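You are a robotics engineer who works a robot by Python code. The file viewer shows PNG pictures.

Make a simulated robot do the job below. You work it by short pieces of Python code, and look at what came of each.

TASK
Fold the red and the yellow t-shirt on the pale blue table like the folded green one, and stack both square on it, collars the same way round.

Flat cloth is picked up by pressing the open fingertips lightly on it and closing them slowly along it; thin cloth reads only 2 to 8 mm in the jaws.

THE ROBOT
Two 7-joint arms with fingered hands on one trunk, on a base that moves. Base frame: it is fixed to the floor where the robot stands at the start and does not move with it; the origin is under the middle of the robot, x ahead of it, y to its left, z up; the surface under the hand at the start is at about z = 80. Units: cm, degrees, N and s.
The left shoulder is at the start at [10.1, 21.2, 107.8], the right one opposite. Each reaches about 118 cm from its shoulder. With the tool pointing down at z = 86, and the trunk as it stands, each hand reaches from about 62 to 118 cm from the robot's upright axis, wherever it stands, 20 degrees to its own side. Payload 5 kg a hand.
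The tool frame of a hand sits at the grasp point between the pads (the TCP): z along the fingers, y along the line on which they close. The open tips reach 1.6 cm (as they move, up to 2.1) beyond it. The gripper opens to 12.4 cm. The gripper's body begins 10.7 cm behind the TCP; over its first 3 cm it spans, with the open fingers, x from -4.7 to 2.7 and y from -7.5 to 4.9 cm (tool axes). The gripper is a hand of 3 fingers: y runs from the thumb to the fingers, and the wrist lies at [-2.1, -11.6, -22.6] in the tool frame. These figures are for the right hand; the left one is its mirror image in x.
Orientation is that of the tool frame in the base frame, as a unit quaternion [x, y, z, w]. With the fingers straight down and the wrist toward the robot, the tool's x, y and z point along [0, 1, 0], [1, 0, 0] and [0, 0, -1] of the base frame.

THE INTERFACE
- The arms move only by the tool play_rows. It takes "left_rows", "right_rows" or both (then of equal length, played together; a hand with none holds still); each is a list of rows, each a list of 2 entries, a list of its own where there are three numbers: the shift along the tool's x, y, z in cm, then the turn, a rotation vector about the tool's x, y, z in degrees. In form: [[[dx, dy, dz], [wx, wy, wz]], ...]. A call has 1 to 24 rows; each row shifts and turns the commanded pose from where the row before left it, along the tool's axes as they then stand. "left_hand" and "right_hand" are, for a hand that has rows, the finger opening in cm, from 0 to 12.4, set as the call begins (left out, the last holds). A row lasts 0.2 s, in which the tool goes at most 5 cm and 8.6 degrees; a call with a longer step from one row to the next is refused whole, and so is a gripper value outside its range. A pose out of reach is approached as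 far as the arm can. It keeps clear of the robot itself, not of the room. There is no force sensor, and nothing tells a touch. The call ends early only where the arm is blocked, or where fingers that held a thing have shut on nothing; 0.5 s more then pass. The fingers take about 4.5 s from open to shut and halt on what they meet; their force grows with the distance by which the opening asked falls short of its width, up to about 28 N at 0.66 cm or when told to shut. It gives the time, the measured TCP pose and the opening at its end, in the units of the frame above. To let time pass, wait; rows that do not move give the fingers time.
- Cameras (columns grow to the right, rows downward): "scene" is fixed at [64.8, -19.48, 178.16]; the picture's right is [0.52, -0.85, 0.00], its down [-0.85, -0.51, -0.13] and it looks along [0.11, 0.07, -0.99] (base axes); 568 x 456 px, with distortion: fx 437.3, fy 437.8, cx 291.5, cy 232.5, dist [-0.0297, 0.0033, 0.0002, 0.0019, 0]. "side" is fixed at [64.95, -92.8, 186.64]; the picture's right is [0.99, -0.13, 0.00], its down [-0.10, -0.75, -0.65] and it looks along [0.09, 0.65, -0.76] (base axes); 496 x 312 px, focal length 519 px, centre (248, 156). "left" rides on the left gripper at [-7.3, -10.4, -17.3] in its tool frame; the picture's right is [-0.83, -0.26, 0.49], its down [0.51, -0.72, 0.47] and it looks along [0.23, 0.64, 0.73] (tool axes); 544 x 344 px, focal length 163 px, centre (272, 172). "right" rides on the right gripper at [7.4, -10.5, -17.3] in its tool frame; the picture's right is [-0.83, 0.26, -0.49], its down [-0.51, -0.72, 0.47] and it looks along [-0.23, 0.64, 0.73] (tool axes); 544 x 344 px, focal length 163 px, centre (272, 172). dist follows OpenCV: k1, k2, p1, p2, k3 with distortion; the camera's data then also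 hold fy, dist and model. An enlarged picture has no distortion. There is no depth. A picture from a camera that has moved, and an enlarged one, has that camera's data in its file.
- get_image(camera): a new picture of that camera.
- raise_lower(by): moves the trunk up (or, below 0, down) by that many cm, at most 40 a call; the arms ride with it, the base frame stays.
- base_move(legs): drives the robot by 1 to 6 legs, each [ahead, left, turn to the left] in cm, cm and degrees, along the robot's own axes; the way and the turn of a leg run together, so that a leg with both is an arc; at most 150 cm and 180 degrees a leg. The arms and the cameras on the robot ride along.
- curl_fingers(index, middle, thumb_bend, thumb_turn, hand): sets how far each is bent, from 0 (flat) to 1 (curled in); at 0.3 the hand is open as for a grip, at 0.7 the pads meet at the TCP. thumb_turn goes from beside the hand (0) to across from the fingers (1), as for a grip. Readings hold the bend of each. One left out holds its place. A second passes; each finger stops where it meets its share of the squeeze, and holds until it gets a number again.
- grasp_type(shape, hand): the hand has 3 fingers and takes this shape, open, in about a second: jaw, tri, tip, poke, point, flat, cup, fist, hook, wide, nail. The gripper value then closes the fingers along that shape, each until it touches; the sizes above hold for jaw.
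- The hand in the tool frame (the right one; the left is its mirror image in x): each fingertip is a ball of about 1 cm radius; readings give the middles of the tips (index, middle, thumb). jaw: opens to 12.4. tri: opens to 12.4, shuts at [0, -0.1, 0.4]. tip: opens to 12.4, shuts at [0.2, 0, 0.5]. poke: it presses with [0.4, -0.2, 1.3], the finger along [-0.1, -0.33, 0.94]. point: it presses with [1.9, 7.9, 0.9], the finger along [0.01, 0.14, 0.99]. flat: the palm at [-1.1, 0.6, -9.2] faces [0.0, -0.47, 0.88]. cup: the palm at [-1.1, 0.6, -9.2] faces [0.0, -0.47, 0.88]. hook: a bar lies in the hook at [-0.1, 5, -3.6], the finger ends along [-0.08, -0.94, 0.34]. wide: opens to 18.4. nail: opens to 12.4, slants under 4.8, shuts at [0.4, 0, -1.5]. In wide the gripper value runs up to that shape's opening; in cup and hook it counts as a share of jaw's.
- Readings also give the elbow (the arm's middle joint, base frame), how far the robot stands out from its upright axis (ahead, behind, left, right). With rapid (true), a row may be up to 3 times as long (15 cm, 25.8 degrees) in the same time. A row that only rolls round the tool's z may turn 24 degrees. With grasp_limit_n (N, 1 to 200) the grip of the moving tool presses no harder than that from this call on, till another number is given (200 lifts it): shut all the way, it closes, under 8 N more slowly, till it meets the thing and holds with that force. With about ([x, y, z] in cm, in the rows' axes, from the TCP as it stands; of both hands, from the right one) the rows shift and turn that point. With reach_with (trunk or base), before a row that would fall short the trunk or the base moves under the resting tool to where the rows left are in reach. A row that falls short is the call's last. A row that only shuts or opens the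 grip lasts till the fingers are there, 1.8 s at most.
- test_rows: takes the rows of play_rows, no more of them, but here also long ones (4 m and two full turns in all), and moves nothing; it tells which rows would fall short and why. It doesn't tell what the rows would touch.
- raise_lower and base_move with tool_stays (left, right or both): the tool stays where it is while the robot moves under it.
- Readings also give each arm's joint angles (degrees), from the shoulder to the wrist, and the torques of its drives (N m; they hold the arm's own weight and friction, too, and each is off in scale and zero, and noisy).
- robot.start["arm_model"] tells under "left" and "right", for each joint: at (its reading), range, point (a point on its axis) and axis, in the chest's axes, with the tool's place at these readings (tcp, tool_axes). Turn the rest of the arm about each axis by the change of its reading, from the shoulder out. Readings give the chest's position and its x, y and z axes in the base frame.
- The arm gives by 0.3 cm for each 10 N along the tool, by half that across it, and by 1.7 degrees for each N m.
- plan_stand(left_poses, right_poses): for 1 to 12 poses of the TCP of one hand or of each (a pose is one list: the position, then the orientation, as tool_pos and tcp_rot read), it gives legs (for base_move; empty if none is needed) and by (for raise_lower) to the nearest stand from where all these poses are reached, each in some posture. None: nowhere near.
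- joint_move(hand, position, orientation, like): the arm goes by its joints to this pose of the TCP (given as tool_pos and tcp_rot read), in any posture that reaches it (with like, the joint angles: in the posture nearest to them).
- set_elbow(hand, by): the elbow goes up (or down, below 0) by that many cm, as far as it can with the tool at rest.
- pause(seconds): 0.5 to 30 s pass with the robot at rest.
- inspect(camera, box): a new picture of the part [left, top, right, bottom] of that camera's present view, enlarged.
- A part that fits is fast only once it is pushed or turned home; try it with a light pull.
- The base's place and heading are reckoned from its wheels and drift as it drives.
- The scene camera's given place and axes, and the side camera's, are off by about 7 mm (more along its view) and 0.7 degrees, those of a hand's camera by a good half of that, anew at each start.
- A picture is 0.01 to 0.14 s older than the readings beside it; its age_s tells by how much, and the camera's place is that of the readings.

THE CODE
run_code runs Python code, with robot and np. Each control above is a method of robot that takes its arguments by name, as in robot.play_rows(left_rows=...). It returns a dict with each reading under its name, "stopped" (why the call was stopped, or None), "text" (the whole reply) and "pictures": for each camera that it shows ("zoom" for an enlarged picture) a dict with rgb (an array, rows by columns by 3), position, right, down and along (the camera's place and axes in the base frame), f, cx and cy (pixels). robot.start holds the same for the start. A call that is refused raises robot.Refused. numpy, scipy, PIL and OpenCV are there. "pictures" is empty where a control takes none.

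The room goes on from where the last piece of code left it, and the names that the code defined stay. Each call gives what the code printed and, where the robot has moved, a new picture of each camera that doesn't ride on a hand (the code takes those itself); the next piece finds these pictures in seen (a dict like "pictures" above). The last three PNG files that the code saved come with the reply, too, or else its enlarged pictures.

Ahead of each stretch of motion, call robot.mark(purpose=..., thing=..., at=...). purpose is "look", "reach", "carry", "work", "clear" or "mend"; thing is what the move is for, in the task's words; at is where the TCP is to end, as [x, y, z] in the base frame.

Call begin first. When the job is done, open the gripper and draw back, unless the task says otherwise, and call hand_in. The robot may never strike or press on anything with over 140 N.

Request:
begin()

```text
The code runs in /workdir/runs/start0.
clock: 0.0
left_tool_pos: [63.11, 10.71, 111.68]
left_tcp_rot: [0.708, 0.707, 0.0, 0.002]
left_grip_width: 12.36
left_shape: jaw
left_bend: [0.3, 0.3, 0.3, 0.97]
left_fingertips: [[-0.94, 7.13, 0.36], [1.61, 7.15, 0.44], [0.04, -7.15, 0.19]]
left_joint angles: [147.7, 47.7, -76.7, 123.8, 81.8, -96.8, 74.3]
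left_joint torques: [33.8, -4.04, 12.43, -6.74, -0.99, 0.19, 0.22]
left_elbow: [42.2, 54.2, 121.11]
right_tool_pos: [61.25, -50.17, 103.3]
right_tcp_rot: [0.705, 0.71, 0.0, -0.002]
right_grip_width: 12.36
right_shape: jaw
right_bend: [0.3, 0.3, 0.3, 0.97]
right_fingertips: [[0.96, 7.08, 0.41], [-1.64, 7.27, 0.51], [-0.08, -7.21, 0.22]]
right_joint angles: [35.9, 87.1, 27.0, 117.9, 83.4, -81.7, 26.6]
right_joint torques: [18.14, 39.66, 16.59, -2.46, -0.83, 0.7, 0.16]
right_elbow: [13.29, -68.99, 106.88]
trunk travel left (down, up): [-26.6, 29.7]
robot x, y, heading: [-0.02, -0.05, -0.0]
stands out: [73.0, 30.0, 63.0, 77.0]
chest position: [8.48, -0.0, 108.97]
chest axes: [[0.803, 0.0001, -0.596], [-0.0001, 1.0, 0.0], [0.596, 0.0001, 0.803]]
at 0 s; pictures: scene, side
```

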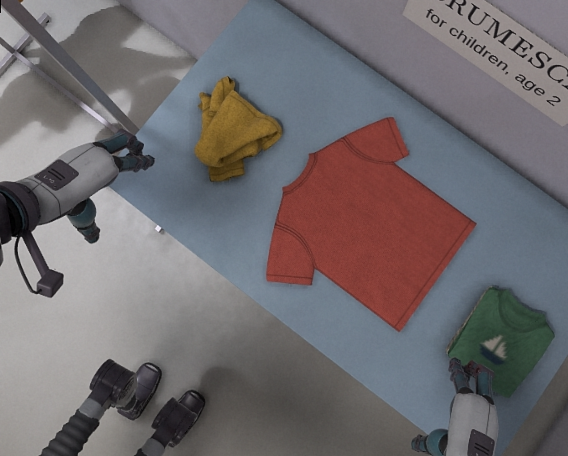

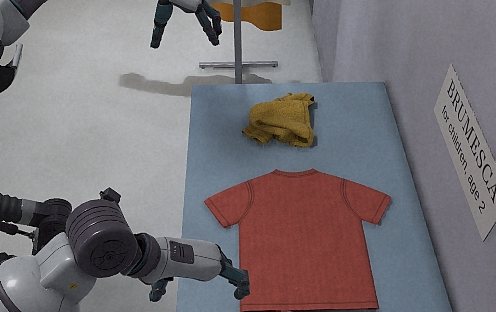

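```python
import numpy as np, cv2
from PIL import Image
print(robot.start.keys())
for k,v in robot.start['pictures'].items():
    print(k,{a:b for a,b in v.items() if a!='rgb'})
print(robot.start['arm_model'])
r=robot.inspect(camera='scene',box=[430,270,568,410]); Image.fromarray(r['pictures']['zoom']['rgb']).save('g.png'); print(r['text'])
r=robot.inspect(camera='scene',box=[175,60,305,195]); Image.fromarray(r['pictures']['zoom']['rgb']).save('y.png')
r=robot.inspect(camera='scene',box=[250,100,490,345]); Image.fromarray(r['pictures']['zoom']['rgb']).save('r.png')
```

```text
dict_keys(['stopped', 'text', 'clock', 'left_tool_pos', 'left_tcp_rot', 'left_grip_width', 'left_shape', 'left_bend', 'left_fingertips', 'left_joint angles', 'left_joint torques', 'left_elbow', 'right_tool_pos', 'right_tcp_rot', 'right_grip_width', 'right_shape', 'right_bend', 'right_fingertips', 'right_joint angles', 'right_joint torques', 'right_elbow', 'trunk travel left (down, up)', 'robot x, y, heading', 'stands out', 'chest position', 'chest axes', 'pictures', 'arm_model'])
scene {'position': array([ 64.8 , -19.48, 178.16]), 'right': array([ 0.5188, -0.8549,  0.    ]), 'down': array([-0.8477, -0.5145, -0.1291]), 'along': array([ 0.1104,  0.067 , -0.9916]), 'f': 437.3, 'cx': 291.5, 'cy': 232.5, 'fy': 437.8, 'dist': array([-0.0297,  0.0033,  0.0002,  0.0019,  0.    ]), 'model': 'radial', 'age_s': 0.103}
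right {'position': array([ 50.8 , -42.92, 120.53]), 'right': array([ 0.2689, -0.8295,  0.4894]), 'down': array([-0.7188, -0.5111, -0.4712]), 'along': array([ 0.6411, -0.2251, -0.7337]), 'f': 162.9, 'cx': 272.0, 'cy': 172.0, 'age_s': 0.096}
left {'position': array([ 52.68,   3.38, 128.91]), 'right': array([-0.2613, -0.8306, -0.4918]), 'down': array([-0.7182,  0.5076, -0.476 ]), 'along': array([ 0.6449,  0.2288, -0.7292]), 'f': 162.9, 'cx': 272.0, 'cy': 172.0, 'age_s': 0.105}
side {'position': array([ 64.95, -92.8 , 186.64]), 'right': array([ 0.991 , -0.1335,  0.    ]), 'down': array([-0.101 , -0.7495, -0.6543]), 'along': array([ 0.0873,  0.6484, -0.7563]), 'f': 518.6, 'cx': 248.0, 'cy': 156.0, 'age_s': 0.1}
{'left': {'at': [147.72, 47.69, -76.71, 123.81, 81.75, -96.85, 74.32], 'range': [[-66.0, 170.0], [-23.0, 147.0], [-147.0, 147.0], [2.0, 144.0], [-164.0, 164.0], [-115.0, 115.0], [-172.0, 172.0]], 'point': [[2.0, 12.79, 0.0], [2.0, 21.17, 0.0], [7.16, 31.78, 8.17], [19.88, 54.2, 29.85], [20.74, 41.59, 37.12], [19.47, 12.88, 45.85], [24.75, 12.87, 44.32]], 'axis': [[0.0, -1.0, 0.0], [-0.8454, 0.0, 0.5341], [-0.3595, -0.7395, -0.5691], [0.9136, -0.1548, -0.376], [0.0423, 0.9558, -0.2908], [-0.2692, -0.2694, -0.9246], [-0.9603, 0.0026, 0.2788]], 'slides': [False, False, False, False, False, False, False], 'tcp': [42.24, 10.69, 34.74], 'tool_axes': [[0.0027, 1.0, 0.0001], [0.8006, -0.0023, 0.5992], [0.5991, -0.0015, -0.8006]]}, 'right': {'at': [35.92, 87.1, 27.04, 117.95, 83.37, -81.66, 26.62], 'range': [[-66.0, 170.0], [-23.0, 147.0], [-147.0, 147.0], [2.0, 144.0], [-164.0, 164.0], [-115.0, 115.0], [-172.0, 172.0]], 'point': [[2.0, -12.8, 0.0], [2.0, -21.17, 0.0], [2.43, -35.51, -0.59], [5.06, -69.04, 1.23], [11.4, -65.92, 13.99], [23.05, -52.47, 38.18], [28.32, -52.43, 36.61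]], 'axis': [[0.0, -1.0, 0.0], [-0.8098, 0.0, -0.5867], [0.0297, -0.9987, -0.041], [-0.89, -0.0451, 0.4537], [0.388, 0.4477, 0.8056], [0.1351, -0.8923, 0.4308], [0.9583, 0.0073, -0.2855]], 'slides': [False, False, False, False, False, False, False], 'tcp': [45.74, -50.17, 26.9], 'tool_axes': [[-0.008, 1.0, -0.0015], [0.8048, 0.0073, 0.5936], [0.5935, 0.0036, -0.8048]]}}
3.19 times; it has an f, cx and cy of its own
at 0 s; pictures: g.png, y.png, r.png
```

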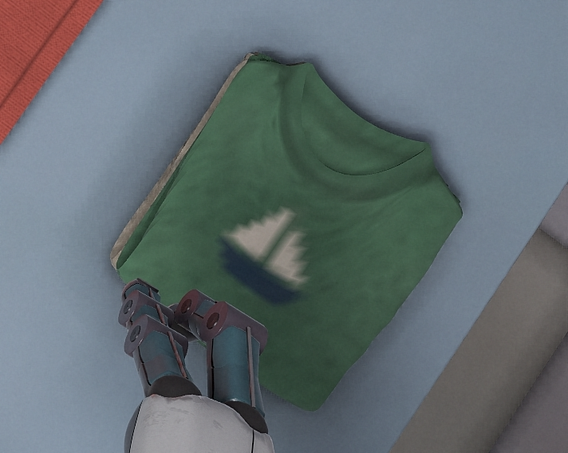

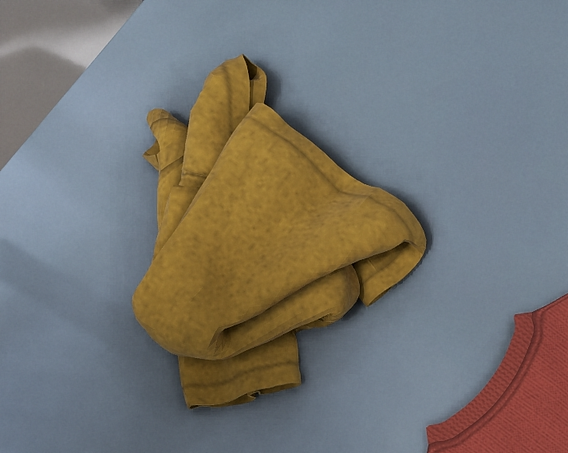

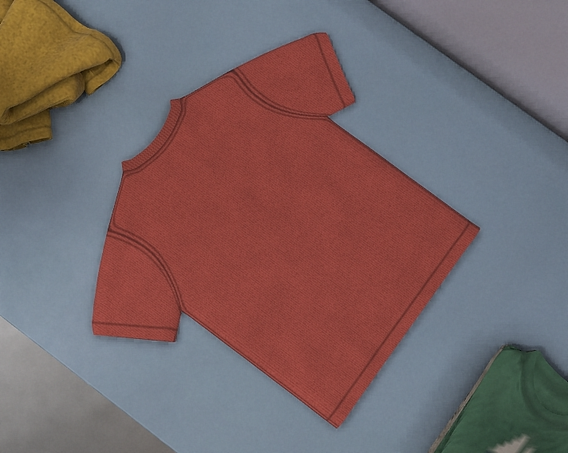

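```python
def ray(c,u,v):
    fy=c.get('fy',c['f'])
    if c.get('dist') is not None:
        K=np.array([[c['f'],0,c['cx']],[0,fy,c['cy']],[0,0,1]])
        x,y=cv2.undistortPoints(np.array([[[u,v]]],float),K,np.array(c['dist'],float))[0,0]
    else:
        x=(u-c['cx'])/c['f'];y=(v-c['cy'])/fy
    return np.array(c['right'])*x+np.array(c['down'])*y+np.array(c['along'])
def onz(c,u,v,z=80):
    d=ray(c,u,v);p=np.array(c['position']);return p+d*(z-p[2])/d[2]
def proj(c,P):
    P=np.asarray(P,float);q=P-np.array(c['position'])
    x=q@np.array(c['right']);y=q@np.array(c['down']);z=q@np.array(c['along'])
    z=np.where(z<1e-3,1e-3,z)
    x=x/z;y=y/z
    if c.get('dist') is not None:
        k1,k2,p1,p2,k3=c['dist'];r2=x*x+y*y;s=1+k1*r2+k2*r2**2+k3*r2**3
        x,y=x*s+2*p1*x*y+p2*(r2+2*x*x),y*s+p1*(r2+2*y*y)+2*p2*x*y
    return np.stack([c['f']*x+c['cx'],c.get('fy',c['f'])*y+c['cy']],-1)
def tri(obs):
    A=np.zeros((3,3));b=np.zeros(3)
    for c,u,v in obs:
        d=ray(c,u,v);d/=np.linalg.norm(d);M=np.eye(3)-np.outer(d,d);A+=M;b+=M@np.array(c['position'])
    P=np.linalg.solve(A,b)
    return P,[np.round(proj(c,P)-[u,v],1) for c,u,v in obs]
def ortho(c,xr=(45,115),yr=(-90,45),z=80,s=8,grid=10,name=None):
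    # picture: up=+x, left=+y
    ys=np.arange(yr[1],yr[0],-1/s);xs=np.arange(xr[1],xr[0],-1/s)
    X,Y=np.meshgrid(xs,ys,indexing='ij')
    uv=proj(c,np.stack([X,Y,np.full_like(X,z)],-1)).astype(np.float32)
    im=cv2.remap(np.ascontiguousarray(c['rgb']),uv[...,0],uv[...,1],cv2.INTER_CUBIC)
    if grid:
        o=im.copy()
        for x in range(int(np.ceil(xr[0]/grid)*grid),int(xr[1])+1,grid):
            v=int(round((xr[1]-x)*s));cv2.line(o,(0,v),(im.shape[1],v),(255,255,255),1)
        for y in range(int(np.ceil(yr[0]/grid)*grid),int(yr[1])+1,grid):
            u=int(round((yr[1]-y)*s));cv2.line(o,(u,0),(u,im.shape[0]),(255,255,255),1)
        im=cv2.addWeighted(im,0.75,o,0.25,0)
        for x in range(int(np.ceil(xr[0]/grid)*grid),int(xr[1])+1,grid):
            v=int(round((xr[1]-x)*s));cv2.putText(im,str(x),(2,v-2),0,0.4,(255,255,0),1)
        for y in range(int(np.ceil(yr[0]/grid)*grid),int(yr[1])+1,grid):
            u=int(round((yr[1]-y)*s));cv2.putText(im,str(y),(u+2,12),0,0.4,(255,255,0),1)
    if name: Image.fromarray(im).save(name)
    return im
def save(c,name,k=1):
    im=Image.fromarray(c['rgb']);im.resize((int(im.width*k),int(im.height*k)),Image.BICUBIC).save(name)
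S0=robot.start['pictures']
ortho(S0['scene'],name='o.png')
save(S0['right'],'hr.png',2);save(S0['left'],'hl.png',2)
```

```text
at 0 s; pictures: o.png, hr.png, hl.png
```

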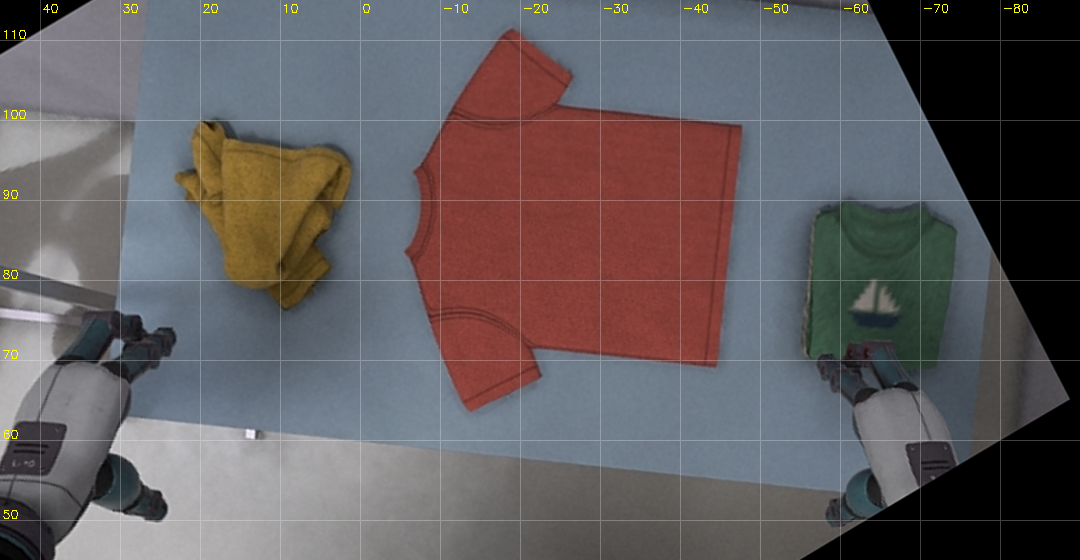

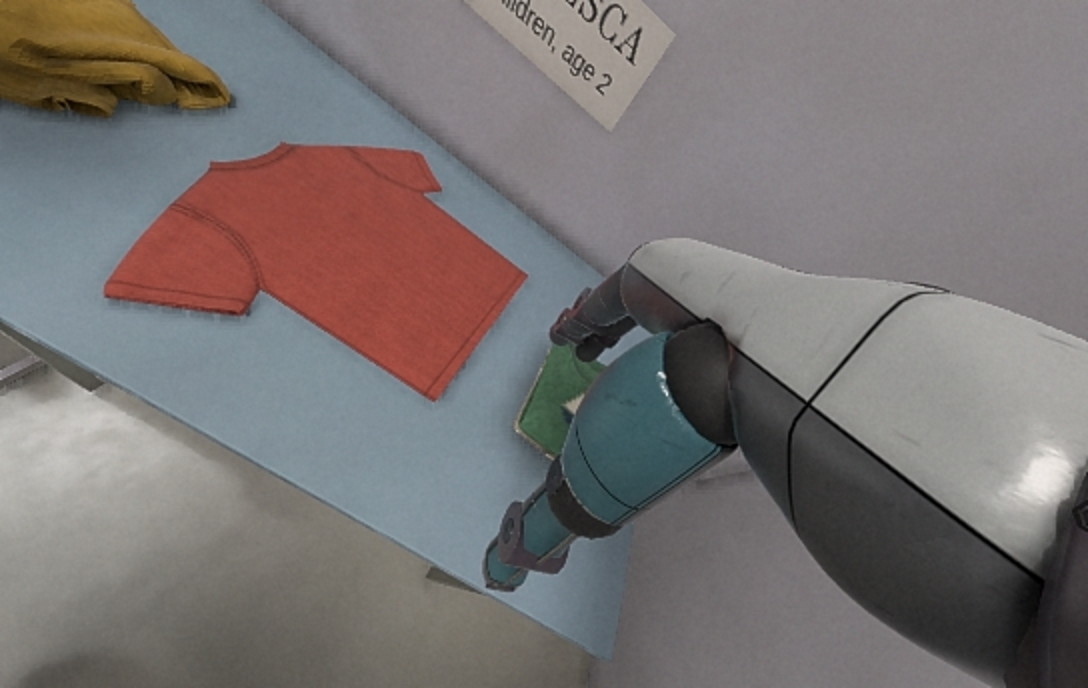

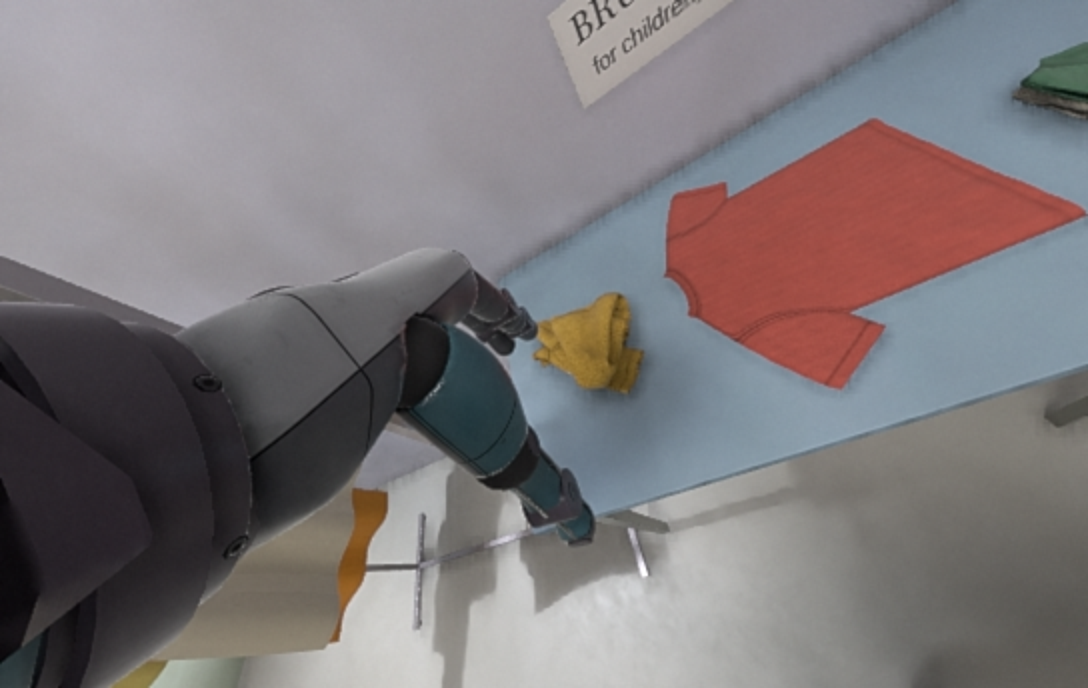

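```python
Z={}
def zoom(cam,box,name):
    r=robot.inspect(camera=cam,box=box);c=r['pictures']['zoom'];Z[name]=c;Image.fromarray(c['rgb']).save(name+'.png');return c
zoom('left',[470,0,544,75],'zl');zoom('right',[240,150,330,250],'zr');zoom('side',[230,80,330,160],'zs')
```

```text
at 0 s; pictures: zl.png, zr.png, zs.png
```

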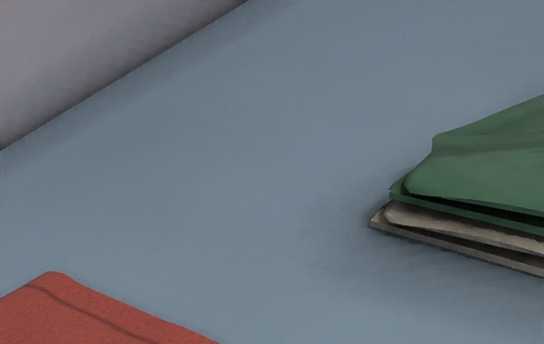

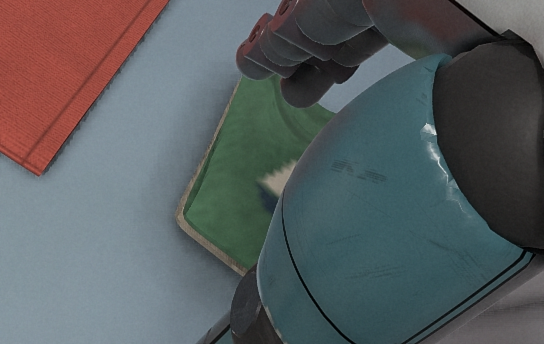

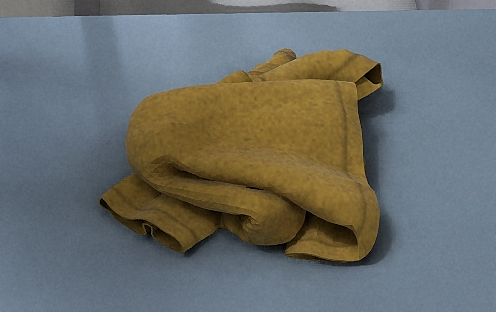

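```python
from scipy.spatial.transform import Rotation as Rot, Slerp
from scipy.optimize import least_squares
from scipy.spatial import cKDTree
def grab(cam,box): return robot.inspect(camera=cam,box=box)['pictures']['zoom']
C={'scene':grab('scene',[250,100,490,345]),'side':grab('side',[195,160,405,312]),'right':grab('right',[40,60,280,210]),'left':grab('left',[320,45,544,205])}
def redmask(rgb):
    f=cv2.GaussianBlur(rgb.astype(np.float32),(0,0),0.8)
    m=((f[...,0]>1.35*f[...,1])&(f[...,0]>1.25*f[...,2])&(f[...,1]<1.35*f[...,2])&(f[...,0]>50)).astype(np.uint8)
    m=cv2.morphologyEx(m,cv2.MORPH_CLOSE,np.ones((3,3),np.uint8));return m
def contour(m):
    cs,_=cv2.findContours(m,cv2.RETR_EXTERNAL,cv2.CHAIN_APPROX_NONE);return max(cs,key=cv2.contourArea)[:,0,:].astype(float)
CT={k:contour(redmask(c['rgb'])) for k,c in C.items()}
def adj(c,p):
    R=Rot.from_rotvec(np.radians(p[3:6])).as_matrix();d=dict(c)
    d['position']=np.array(c['position'])+p[:3]
    for k in('right','down','along'): d[k]=R@np.array(c[k])
    return d
def onzv(c,uv,z):
    d=np.outer((uv[:,0]-c['cx'])/c['f'],c['right'])+np.outer((uv[:,1]-c['cy'])/c.get('fy',c['f']),c['down'])+np.array(c['along'])
    p=np.array(c['position']);return p+d*((z-p[2])/d[:,2])[:,None]
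import matplotlib
matplotlib.use('Agg')
import matplotlib.pyplot as plt
plt.figure(figsize=(9,9))
for k in C:
    P=onzv(C[k],CT[k],80.3);plt.plot(-P[:,1],P[:,0],label=k,lw=0.8)
plt.legend();plt.axis('equal');plt.grid();plt.savefig('p.png')
```

```text
Traceback (most recent call last):
  File "code4", line 22, in <module>
    import matplotlib
ModuleNotFoundError: No module named 'matplotlib'
at 0 s; pictures: 009_zoom.png, 010_zoom.png, 011_zoom.png
```

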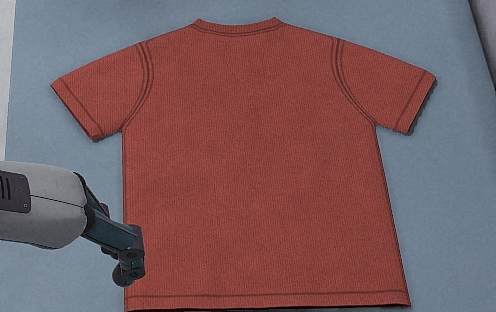

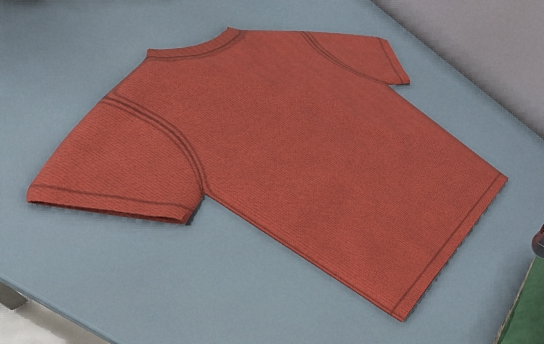

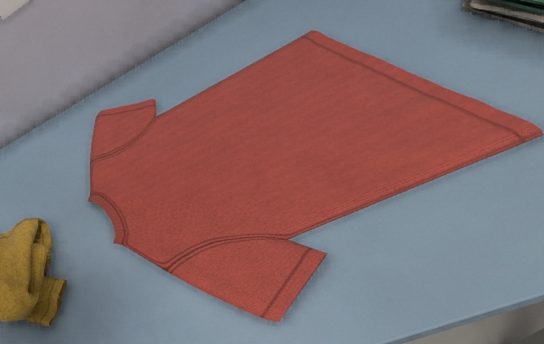

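```python
def plot(sets,xr=(55,118),yr=(-55,5),s=14,name='p.png'):
    im=np.full((int((xr[1]-xr[0])*s),int((yr[1]-yr[0])*s),3),255,np.uint8)
    for x in range(int(np.ceil(xr[0]/5)*5),xr[1],5): cv2.line(im,(0,int((xr[1]-x)*s)),(im.shape[1],int((xr[1]-x)*s)),(220,220,220));cv2.putText(im,str(x),(0,int((xr[1]-x)*s)),0,.4,(0,0,0))
    for y in range(int(np.ceil(yr[0]/5)*5),yr[1],5): cv2.line(im,(int((yr[1]-y)*s),0),(int((yr[1]-y)*s),im.shape[0]),(220,220,220));cv2.putText(im,str(y),(int((yr[1]-y)*s),10),0,.4,(0,0,0))
    for P,col in zip(sets,[(255,0,0),(0,160,0),(0,0,255),(200,0,200),(0,0,0),(0,200,200)]):
        cv2.polylines(im,[np.stack([(yr[1]-P[:,1])*s,(xr[1]-P[:,0])*s],1).astype(np.int32)],True,col,1,cv2.LINE_AA)
    Image.fromarray(im).save(name)
plot([onzv(C[k],CT[k],80.5) for k in C],name='p0.png')
keys=list(C);sig={'scene':(0.5,0.5),'side':(0.5,0.5),'right':(0.35,0.3),'left':(0.35,0.3)}
def res(p):
    z=p[-1];cs={k:adj(C[k],p[6*i:6*i+6]) for i,k in enumerate(keys)}
    ref=onzv(cs['scene'],CT['scene'],z)[:,:2]
    ref=np.concatenate([ref,(ref+np.roll(ref,1,0))/2]);T=cKDTree(ref);out=[]
    for k in keys[1:]:
        P=onzv(cs[k],CT[k][::12],z)[:,:2];d,_=T.query(P);out+=list(np.sqrt(np.log1p((d/0.25)**2))*0.5)
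    for i,k in enumerate(keys): out+=list(p[6*i:6*i+3]/sig[k][0])+list(p[6*i+3:6*i+6]/sig[k][1])
    return np.array(out)
p0=np.zeros(25);p0[-1]=80.5
sol=least_squares(res,p0,diff_step=None,x_scale=1.0,jac='3-point',max_nfev=60)
print(np.round(sol.x[:24].reshape(4,6),2),sol.x[-1],sol.cost)
plot([onzv(adj(C[k],sol.x[6*i:6*i+6]),CT[k],sol.x[-1]) for i,k in enumerate(keys)],name='p1.png')
```

```text
[[-0.   -0.15 -0.3  -0.12  0.18 -0.05]
 [-0.23 -0.01  0.17  0.5   0.23  0.17]
 [ 0.83 -0.02  0.01 -0.1  -0.21 -0.18]
 [-0.71  0.1   0.06  0.01  0.21 -0.2 ]] 81.2323033398352 15.626924004682184
at 0 s; pictures: p0.png, p1.png
```

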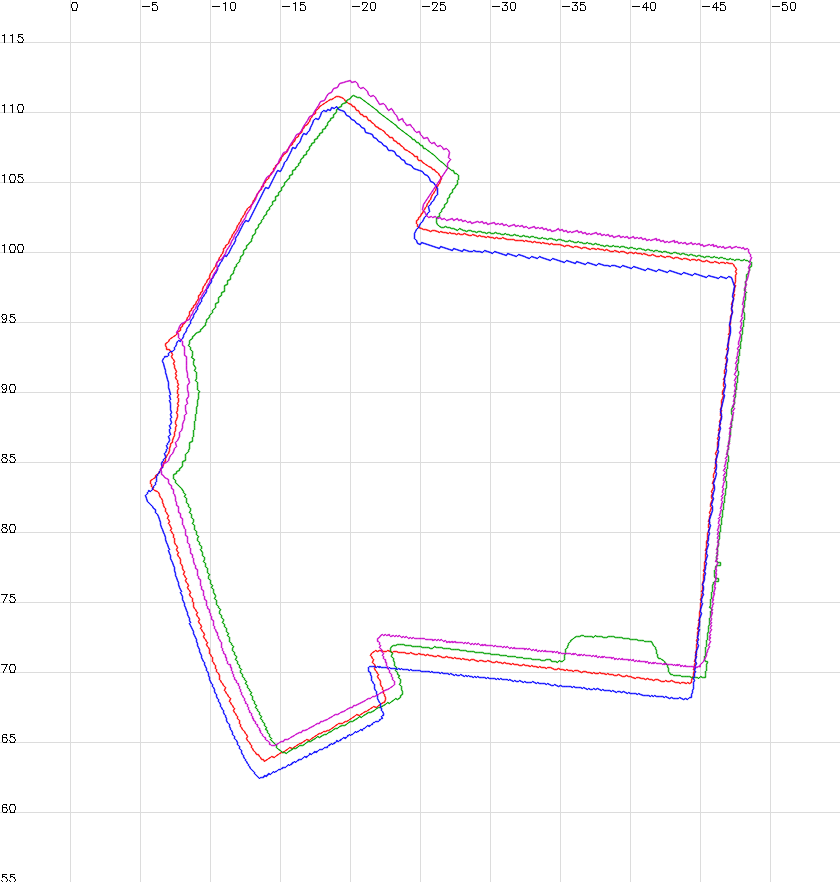

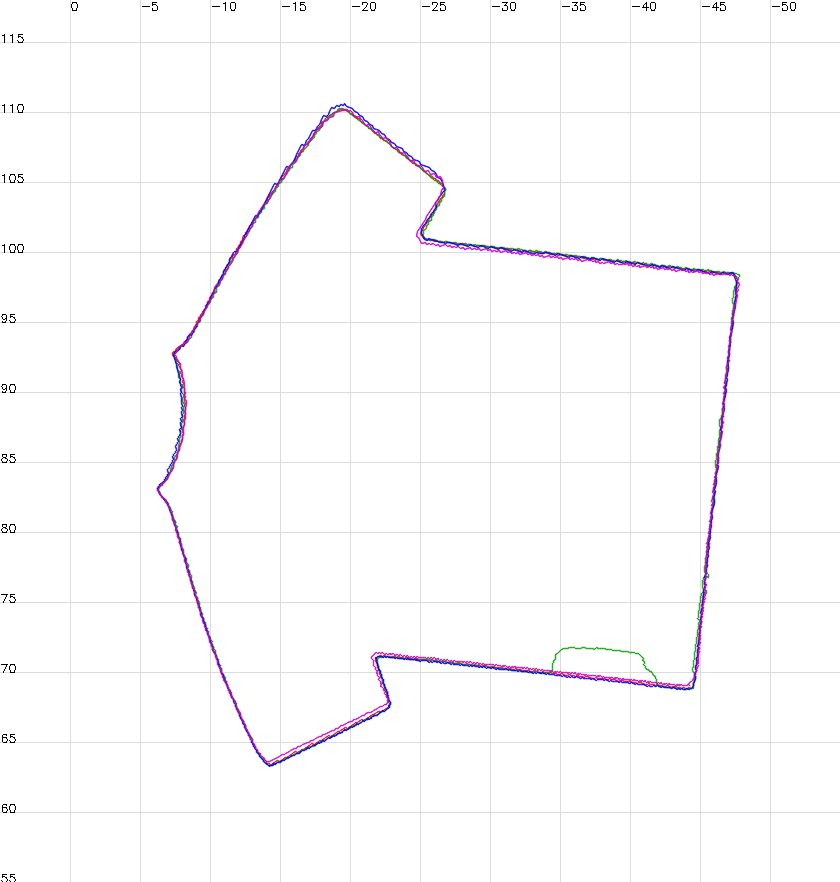

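```python
CAL={k:sol.x[6*i:6*i+6].copy() for i,k in enumerate(keys)}
last=robot.start
def pose(h,r=None):
    r=r or last;return np.array(r[h+'_tool_pos'],float),Rot.from_quat(r[h+'_tcp_rot'])
def tips(h,r=None):
    r=r or last;p,R=pose(h,r);return p+R.apply(np.array(r[h+'_fingertips'],float))
def mark_pts(c,P,rad=1.0):
    im=np.ascontiguousarray(c['rgb']).copy()
    for p in P:
        u,v=proj(c,p);d=(p-np.array(c['position']))@np.array(c['along'])
        if abs(u)<5000 and abs(v)<5000: cv2.circle(im,(int(round(u)),int(round(v))),max(1,int(c['f']*rad/d)),(255,255,0),1)
    return im
allt=np.concatenate([tips('left'),tips('right')])
a=mark_pts(adj(grab('scene',[60,120,200,255]),CAL['scene']),allt)
b=mark_pts(adj(grab('scene',[395,345,520,456]),CAL['scene']),allt)
c_=mark_pts(adj(grab('side',[135,0,235,63]),CAL['side']),allt)
d=mark_pts(adj(grab('side',[140,240,260,312]),CAL['side']),allt)
def hcat(ims):
    H=max(i.shape[0] for i in ims);return np.concatenate([np.pad(i,((0,H-i.shape[0]),(0,0),(0,0))) for i in ims],1)
def vcat(ims):
    W=max(i.shape[1] for i in ims);return np.concatenate([np.pad(i,((0,0),(0,W-i.shape[1]),(0,0))) for i in ims],0)
Image.fromarray(vcat([hcat([a,b]),hcat([c_,d])])).save('t.png')
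```

```text
at 0 s; pictures: t.png
```

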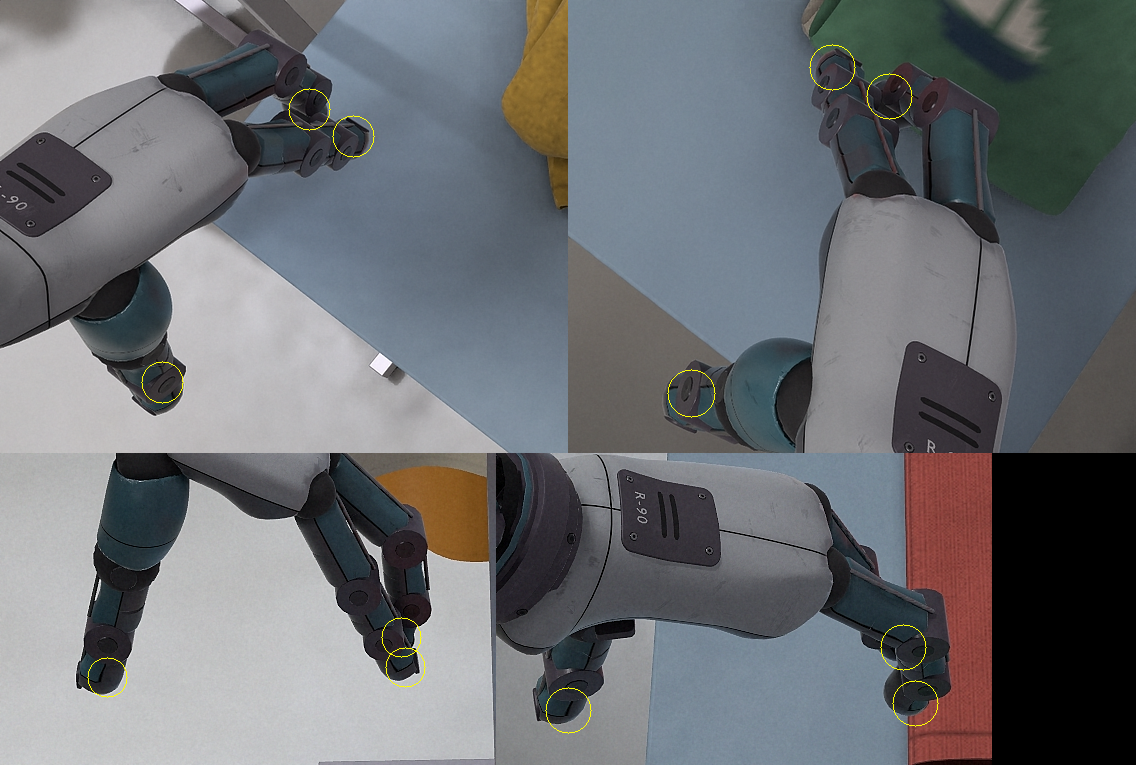

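```python
a=ortho(S0['right'],xr=(-20,160),yr=(-200,40),z=0,s=3,grid=20)
b=ortho(S0['scene'],xr=(-60,160),yr=(-160,80),z=0,s=3,grid=20)
Image.fromarray(vcat([a,b])).save('f.png')
zoom('right',[200,220,420,344],'zr');
zoom('scene',[468,340,568,456],'zs');
```

```text
at 0 s; pictures: f.png, zr.png, zs.png
```

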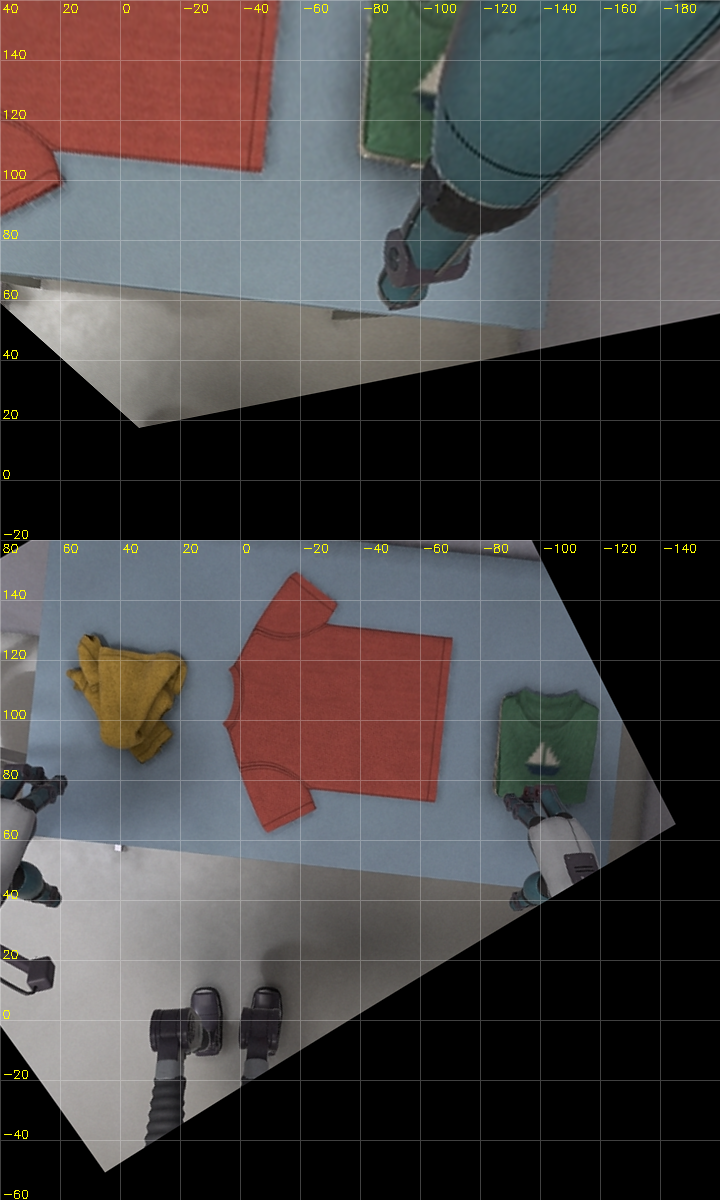

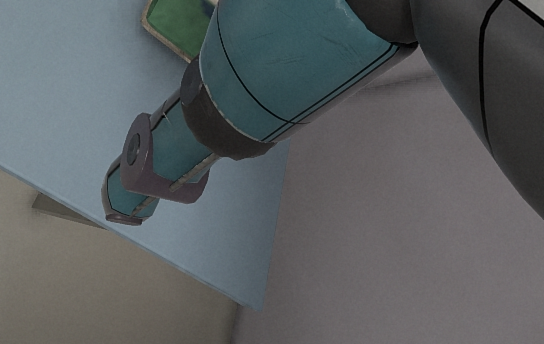

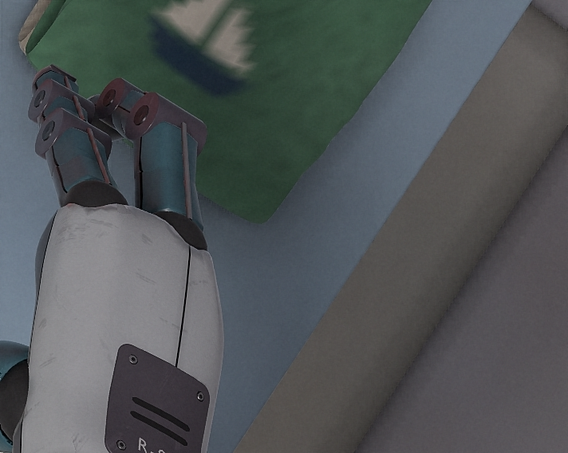

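```python
robot.mark(purpose='reach',thing='red t-shirt',at=[67,-24,111.7])
last=robot.base_move(legs=[[4,-35,0]]);print(last['text'])
```

```text
clock: 4.0
left_tool_pos: [66.91, -25.26, 111.67]
left_tcp_rot: [0.711, 0.703, 0.001, 0.002]
left_grip_width: 12.36
left_shape: jaw
left_bend: [0.3, 0.3, 0.3, 0.97]
left_fingertips: [[-0.94, 7.13, 0.36], [1.61, 7.15, 0.44], [0.04, -7.15, 0.19]]
left_joint angles: [147.7, 47.7, -76.7, 123.8, 81.8, -96.8, 74.3]
left_joint torques: [33.65, -4.4, 12.21, -7.23, -1.02, 0.2, 0.25]
left_elbow: [46.4, 18.5, 121.1]
right_tool_pos: [64.48, -86.09, 103.28]
right_tcp_rot: [0.708, 0.706, 0.0, -0.003]
right_grip_width: 12.36
right_shape: jaw
right_bend: [0.3, 0.3, 0.3, 0.97]
right_fingertips: [[0.96, 7.08, 0.41], [-1.64, 7.27, 0.51], [-0.08, -7.21, 0.22]]
right_joint angles: [35.9, 87.1, 27.0, 118.0, 83.4, -81.7, 26.6]
right_joint torques: [18.27, 39.76, 16.12, -1.81, -0.8, 0.78, 0.2]
right_elbow: [16.3, -104.51, 106.9]
trunk travel left (down, up): [-26.6, 29.7]
robot x, y, heading: [3.79, -35.18, -0.4]
stands out: [73.0, 30.0, 63.0, 77.0]
chest position: [12.18, -35.44, 108.95]
chest axes: [[0.8029, -0.0071, -0.596], [0.0091, 1.0, 0.0003], [0.596, -0.0056, 0.803]]
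at 4 s; pictures: scene, side
```

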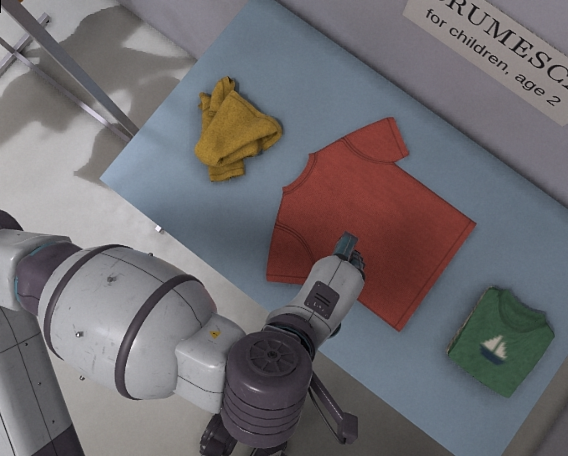

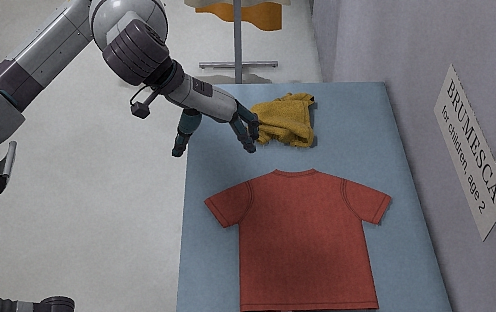

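```python
G={'scene':adj(grab('scene',[435,275,568,405]),CAL['scene'])}
pr=robot.get_image(camera='right')['pictures']['right'];pl=robot.get_image(camera='left')['pictures']['left']
Image.fromarray(vcat([pr['rgb'],pl['rgb']])).save('h.png')
def boxaround(c,P,m=10):
    uv=proj(c,np.array(P));H,W=c['rgb'].shape[:2]
    return [int(max(0,uv[:,0].min()-m)),int(max(0,uv[:,1].min()-m)),int(min(W,uv[:,0].max()+m)),int(min(H,uv[:,1].max()+m))]
gp=[[x,y,z] for x in(68,90) for y in(-53,-74) for z in(80,86)]
G['right']=grab('right',boxaround(pr,gp));G['left']=grab('left',boxaround(pl,gp))
Image.fromarray(vcat([hcat([G['scene']['rgb'],G['right']['rgb']]),G['left']['rgb']])).save('g.png')
allt=tips('left')
a=mark_pts(adj(grab('scene',[290,220,400,350]),CAL['scene']),allt)
c_=mark_pts(adj(grab('side',[160,95,270,165]),CAL['side']),allt)
Image.fromarray(hcat([a,c_])).save('t.png')
print([G[k]['rgb'].shape for k in G])
```

```text
[(453, 568, 3), (344, 544, 3), (344, 544, 3)]
at 4 s; pictures: h.png, g.png, t.png
```

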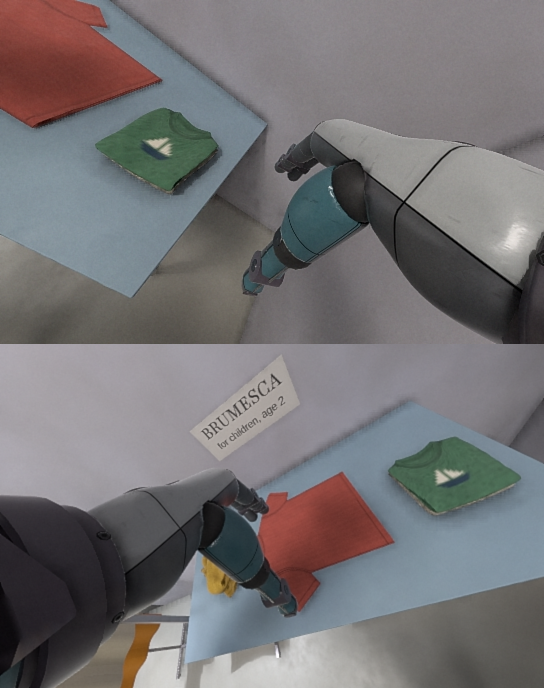

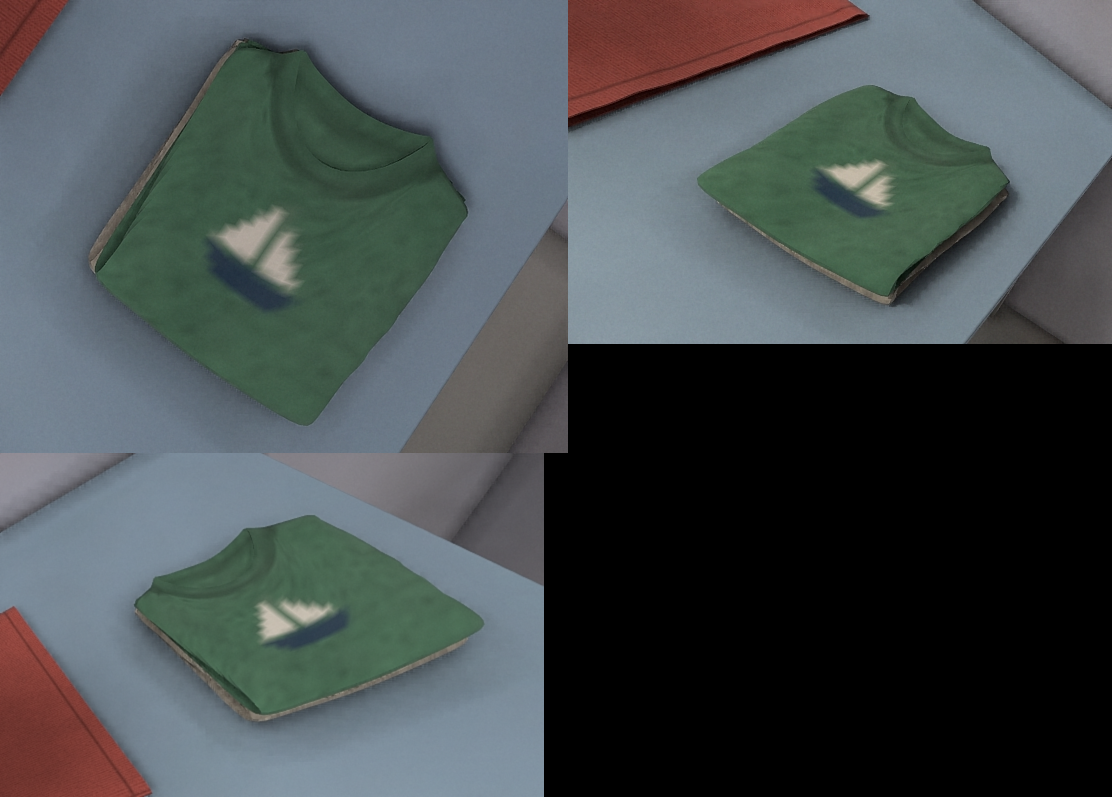

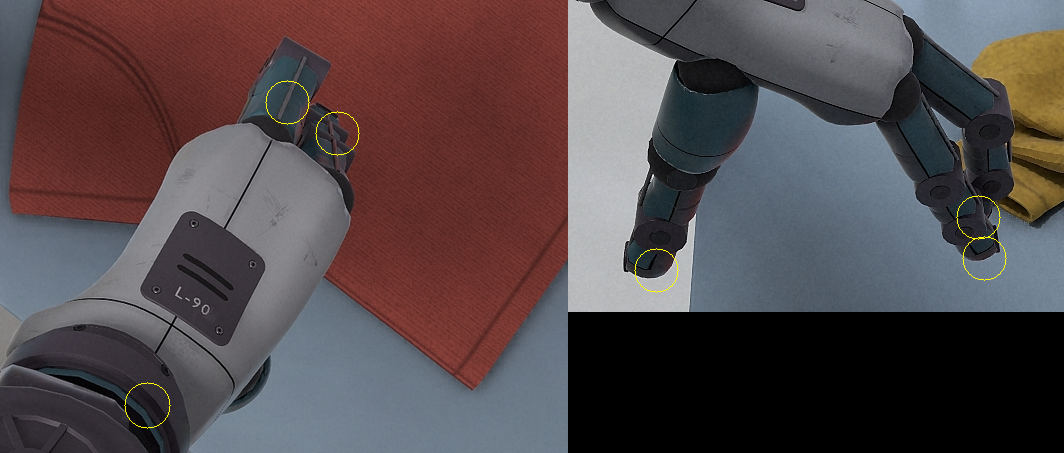

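```python
dr=np.array([-0.1,0.7,0,0,0,0])
Gr=adj(G['right'],CAL['right']+dr);Gl=adj(G['left'],CAL['left']+dr);Gs=G['scene']
F={'collarL':[(302,50),(912,96),(153,576)],'collarR':[(429,135),(989,147),(246,528)],'mast':[(281,208),(883,161),(262,601)],
 'hullR':[(298,300),(888,212),(349,611)],'hullL':[(207,242),(813,168),(264,647)],'nearR':[(306,425),(892,292),(484,624)],'nearL':[(96,272),(698,183),(260,713)],'farR':[(467,208),(1008,185),(312,516)],'farL':[(238,47),(868,86),(135,604)]}
for k,(s,r_,l) in F.items():
    P,e=tri([(Gs,*s),(Gr,r_[0]-568,r_[1]),(Gl,l[0],l[1]-453)]);print(k,np.round(P,1),e)
ortho(Gs,xr=(62,95),yr=(-80,-48),z=84,s=20,grid=5,name='g.png');
```

```text
collarL [ 88.4 -59.5  83.8] [array([1.8, 1.2]), array([ 0.2, -0.5]), array([-0.9,  1.1])]
collarR [ 87.8 -68.8  83.8] [array([2.8, 3.5]), array([-0.3,  0.3]), array([-3.3,  0.8])]
mast [ 79.1 -62.7  84.3] [array([1.6, 2.8]), array([ 0.4, -0.4]), array([-2.4,  1. ])]
hullR [ 74.7 -66.1  84. ] [array([-2.1,  3.1]), array([0.1, 1.3]), array([-3.7, -2.3])]
hullL [ 74.9 -59.5  84.4] [array([-2.5,  0.2]), array([ 1. , -0.1]), array([ 0.4, -0.9])]
nearR [ 68.7 -70.4  83.3] [array([1.5, 0.6]), array([-0.8,  0.4]), array([-1.5,  0.1])]
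nearL [ 69.9 -54.9  83.7] [array([-1.4,  1.5]), array([ 3.9, -2.6]), array([1.2, 1.7])]
farR [ 85.  -72.8  83.6] [array([0.3, 4.2]), array([ 1.5, -1. ]), array([-3.3,  1.8])]
farL [ 86.5 -56.1  83.7] [array([1.3, 1.2]), array([ 0.2, -0.3]), array([-0.9,  0.8])]
at 4 s; pictures: g.png
```

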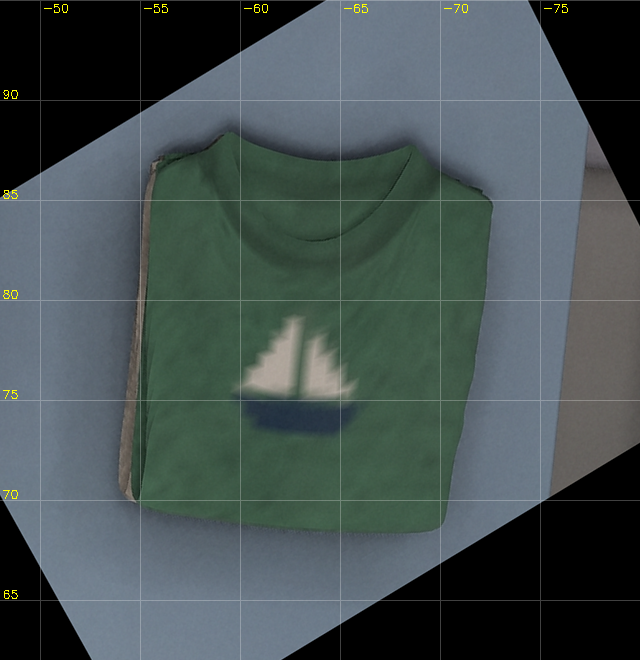

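```python
from scipy.interpolate import PchipInterpolator, CubicSpline
R0=Rot.from_matrix(np.array([[0,1,0],[1,0,0],[0,0,-1]],float).T)
def ori(yaw=0,pitch=0,roll=0):
    # pitch>0: fingertips point away from the wrist side (hand leans back toward the thumb side); roll>0: tips point to the hand's left
    return Rot.from_euler('z',yaw,degrees=True)*Rot.from_euler('y',-pitch,degrees=True)*Rot.from_euler('x',roll,degrees=True)*R0
OFF={'left':np.array([0.15,-0.7,0]),'right':np.array([0.15,-0.7,0])}   # told = world + OFF
CMD={h:pose(h) for h in('left','right')}
def wpose(h): p,R=CMD[h];return p-OFF[h],R
def dense(h,wps,m=200):
    P=np.array([CMD[h][0]]+[np.array(w[0],float)+OFF[h] for w in wps]);Rs=Rot.concatenate([CMD[h][1]]+[w[1] for w in wps])
    return P,Rs
def mkrows(W,v=3.5,w=7.0,ease=True,nmin=1):
    hs=list(W);D={h:dense(h,W[h]) for h in hs};K=len(W[hs[0]])
    seg=np.zeros(K)
    for h in hs:
        P,Rs=D[h]
        seg=np.maximum(seg,np.maximum(np.linalg.norm(np.diff(P,axis=0),axis=1)/v,np.degrees((Rs[:-1].inv()*Rs[1:]).magnitude())/w))
    t=np.concatenate([[0],np.cumsum(np.maximum(seg,1e-3))])
    n=max(nmin,int(np.ceil(t[-1]*(1.2 if ease else 1))))
    while True:
        s=np.arange(n+1)/n
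        if ease and n>=4:
            vel=np.minimum(1,np.minimum((np.arange(n)+0.7)/2.2,(n-np.arange(n)-0.3)/2.2));s=np.concatenate([[0],np.cumsum(vel)]);s/=s[-1]
        tt=np.clip(s*t[-1],0,t[-1]);rows={};PP={};ok=True
        for h in hs:
            P,Rs=D[h];p=PchipInterpolator(t,P)(tt) if K>1 else P[0]+np.outer(s,P[1]-P[0]);R=Slerp(t,Rs)(tt)
            d=R[:-1].inv().apply(np.diff(p,axis=0));a=np.degrees((R[:-1].inv()*R[1:]).as_rotvec())
            if np.linalg.norm(d,axis=1).max()>min(4.9,v*1.3) or np.linalg.norm(a,axis=1).max()>min(8.5,w*1.2): ok=False
            rows[h]=[[list(map(float,x)),list(map(float,y))] for x,y in zip(d,a)];PP[h]=(p,R)
        if ok: return rows,PP
        n+=1
def status(r=None):
    r=r or last
    for h in('left','right'):
        p,R=pose(h,r);e=p-CMD[h][0]
        print(h,'world',np.round(p-OFF[h],2),'err',np.round(e,2),'%.1fdeg'%np.degrees((R.inv()*CMD[h][1]).magnitude()),'grip',r[h+'_grip_width'],'q',r[h+'_joint angles'],'elb',r[h+'_elbow'])
        print('    tips',np.round(tips(h,r)-OFF[h],2).tolist(),'tau',r[h+'_joint torques'])
def play(rows,PP,grip=None,**kw):
    global last
    hs=list(rows);n=len(rows[hs[0]]);k=int(np.ceil(n/24));cuts=np.linspace(0,n,k+1).round().astype(int)
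    for i in range(k):
        a={h+'_rows':rows[h][cuts[i]:cuts[i+1]] for h in hs}
        if grip and i==0: a.update({h+'_hand':float(g) for h,g in grip.items()})
        last=robot.play_rows(**a,**kw)
        for h in hs: CMD[h]=(PP[h][0][cuts[i+1]].copy(),PP[h][1][int(cuts[i+1])])
        if last['stopped']:
            print('STOPPED',last['stopped']);print(last['text'][:600]);status()
            for h in hs: CMD[h]=pose(h)
            return False
    return True
def go(left=None,right=None,grip=None,v=3.5,w=7.0,ease=True,nmin=1,**kw):
    W={h:x for h,x in(('left',left),('right',right)) if x is not None}
    rows,PP=mkrows(W,v,w,ease,nmin);return play(rows,PP,grip,**kw)
def test(left=None,right=None):
    a={}
    for h,x in(('left',left),('right',right)):
        if x is None: continue
        P,Rs=dense(h,x);d=Rs[:-1].inv().apply(np.diff(P,axis=0));w=np.degrees((Rs[:-1].inv()*Rs[1:]).as_rotvec())
        a[h+'_rows']=[[list(map(float,u)),list(map(float,v))] for u,v in zip(d,w)]
    r=robot.test_rows(**a);print(r['text']);return r
class Fr:
    def __init__(s,o,yaw): s.o=np.array(o,float);s.yaw=yaw;a=np.radians(yaw);s.u=np.array([np.cos(a),np.sin(a)]);s.v=np.array([-np.sin(a),np.cos(a)])
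    def __call__(s,u,v,z): q=s.o+u*s.u+v*s.v;return np.array([q[0],q[1],z])
    def inv(s,p): q=np.asarray(p)[...,:2]-s.o;return np.stack([q@s.u,q@s.v],-1)
RF=Fr((83.6,-46.1),-6.0)
ZT=80.5
test(left=[(RF(20,28,90),ori(-6)),(RF(20,28,82.3),ori(-6)),(RF(8,28,92),ori(-6,15)),(RF(-4,28,83),ori(-6,40)),(RF(-20,28,90),ori(-6)),(RF(-20,28,82.3),ori(-6)),(RF(-8,28,92),ori(-6,-15)),(RF(4,28,83),ori(-6,-30))],
     right=[(RF(13,2.5,90),ori(-6)),(RF(13,2.5,82.3),ori(-6)),(RF(8,2.5,87),ori(-6,15)),(RF(3,2.5,83),ori(-6,40)),(RF(-13,2.5,90),ori(-6)),(RF(-13,2.5,82.3),ori(-6)),(RF(-8,2.5,87),ori(-6,-15)),(RF(-3,2.5,83),ori(-6,-30))]);
print(ori(0,30).apply([0,0,1]),ori(0,0,30).apply([0,0,1]))
P=onzv(adj(C['scene'],CAL['scene']),CT['scene'],81.1);q=RF.inv(P)
print(np.round(cv2.approxPolyDP(q.astype(np.float32)[:,None,:],0.3,True)[:,0],1).tolist())
```

```text
every row is in reach
left fingertips at the last pose, as now bent (base frame): [[96.4, -20.9, 79.1], [96.7, -18.4, 79.0], [84.3, -18.7, 86.4]]
right fingertips at the last pose, as now bent (base frame): [[87.0, -43.7, 79.1], [86.8, -46.2, 79.0], [74.7, -43.3, 86.4]]
[ 0.5        0.        -0.8660254] [ 0.         0.5       -0.8660254]
[[23.0, 30.399999618530273], [15.300000190734863, 34.79999923706055], [6.199999809265137, 38.599998474121094], [5.199999809265137, 39.5], [2.700000047683716, 38.400001525878906], [0.30000001192092896, 38.20000076293945], [-3.0999999046325684, 38.70000076293945], [-4.800000190734863, 39.599998474121094], [-6.400000095367432, 38.29999923706055], [-17.299999237060547, 33.70000076293945], [-23.100000381469727, 30.100000381469727], [-23.5, 29.5], [-18.399999618530273, 21.5], [-15.300000190734863, 22.799999237060547], [-14.899999618530273, 22.5], [-14.800000190734863, 0.0], [13.399999618530273, -0.10000000149011612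], [15.0, 0.20000000298023224], [15.199999809265137, 22.600000381469727], [15.600000381469727, 22.799999237060547], [18.399999618530273, 21.399999618530273], [19.200000762939453, 21.700000762939453], [23.799999237060547, 29.299999237060547]]
at 4 s; pictures: scene, side
```

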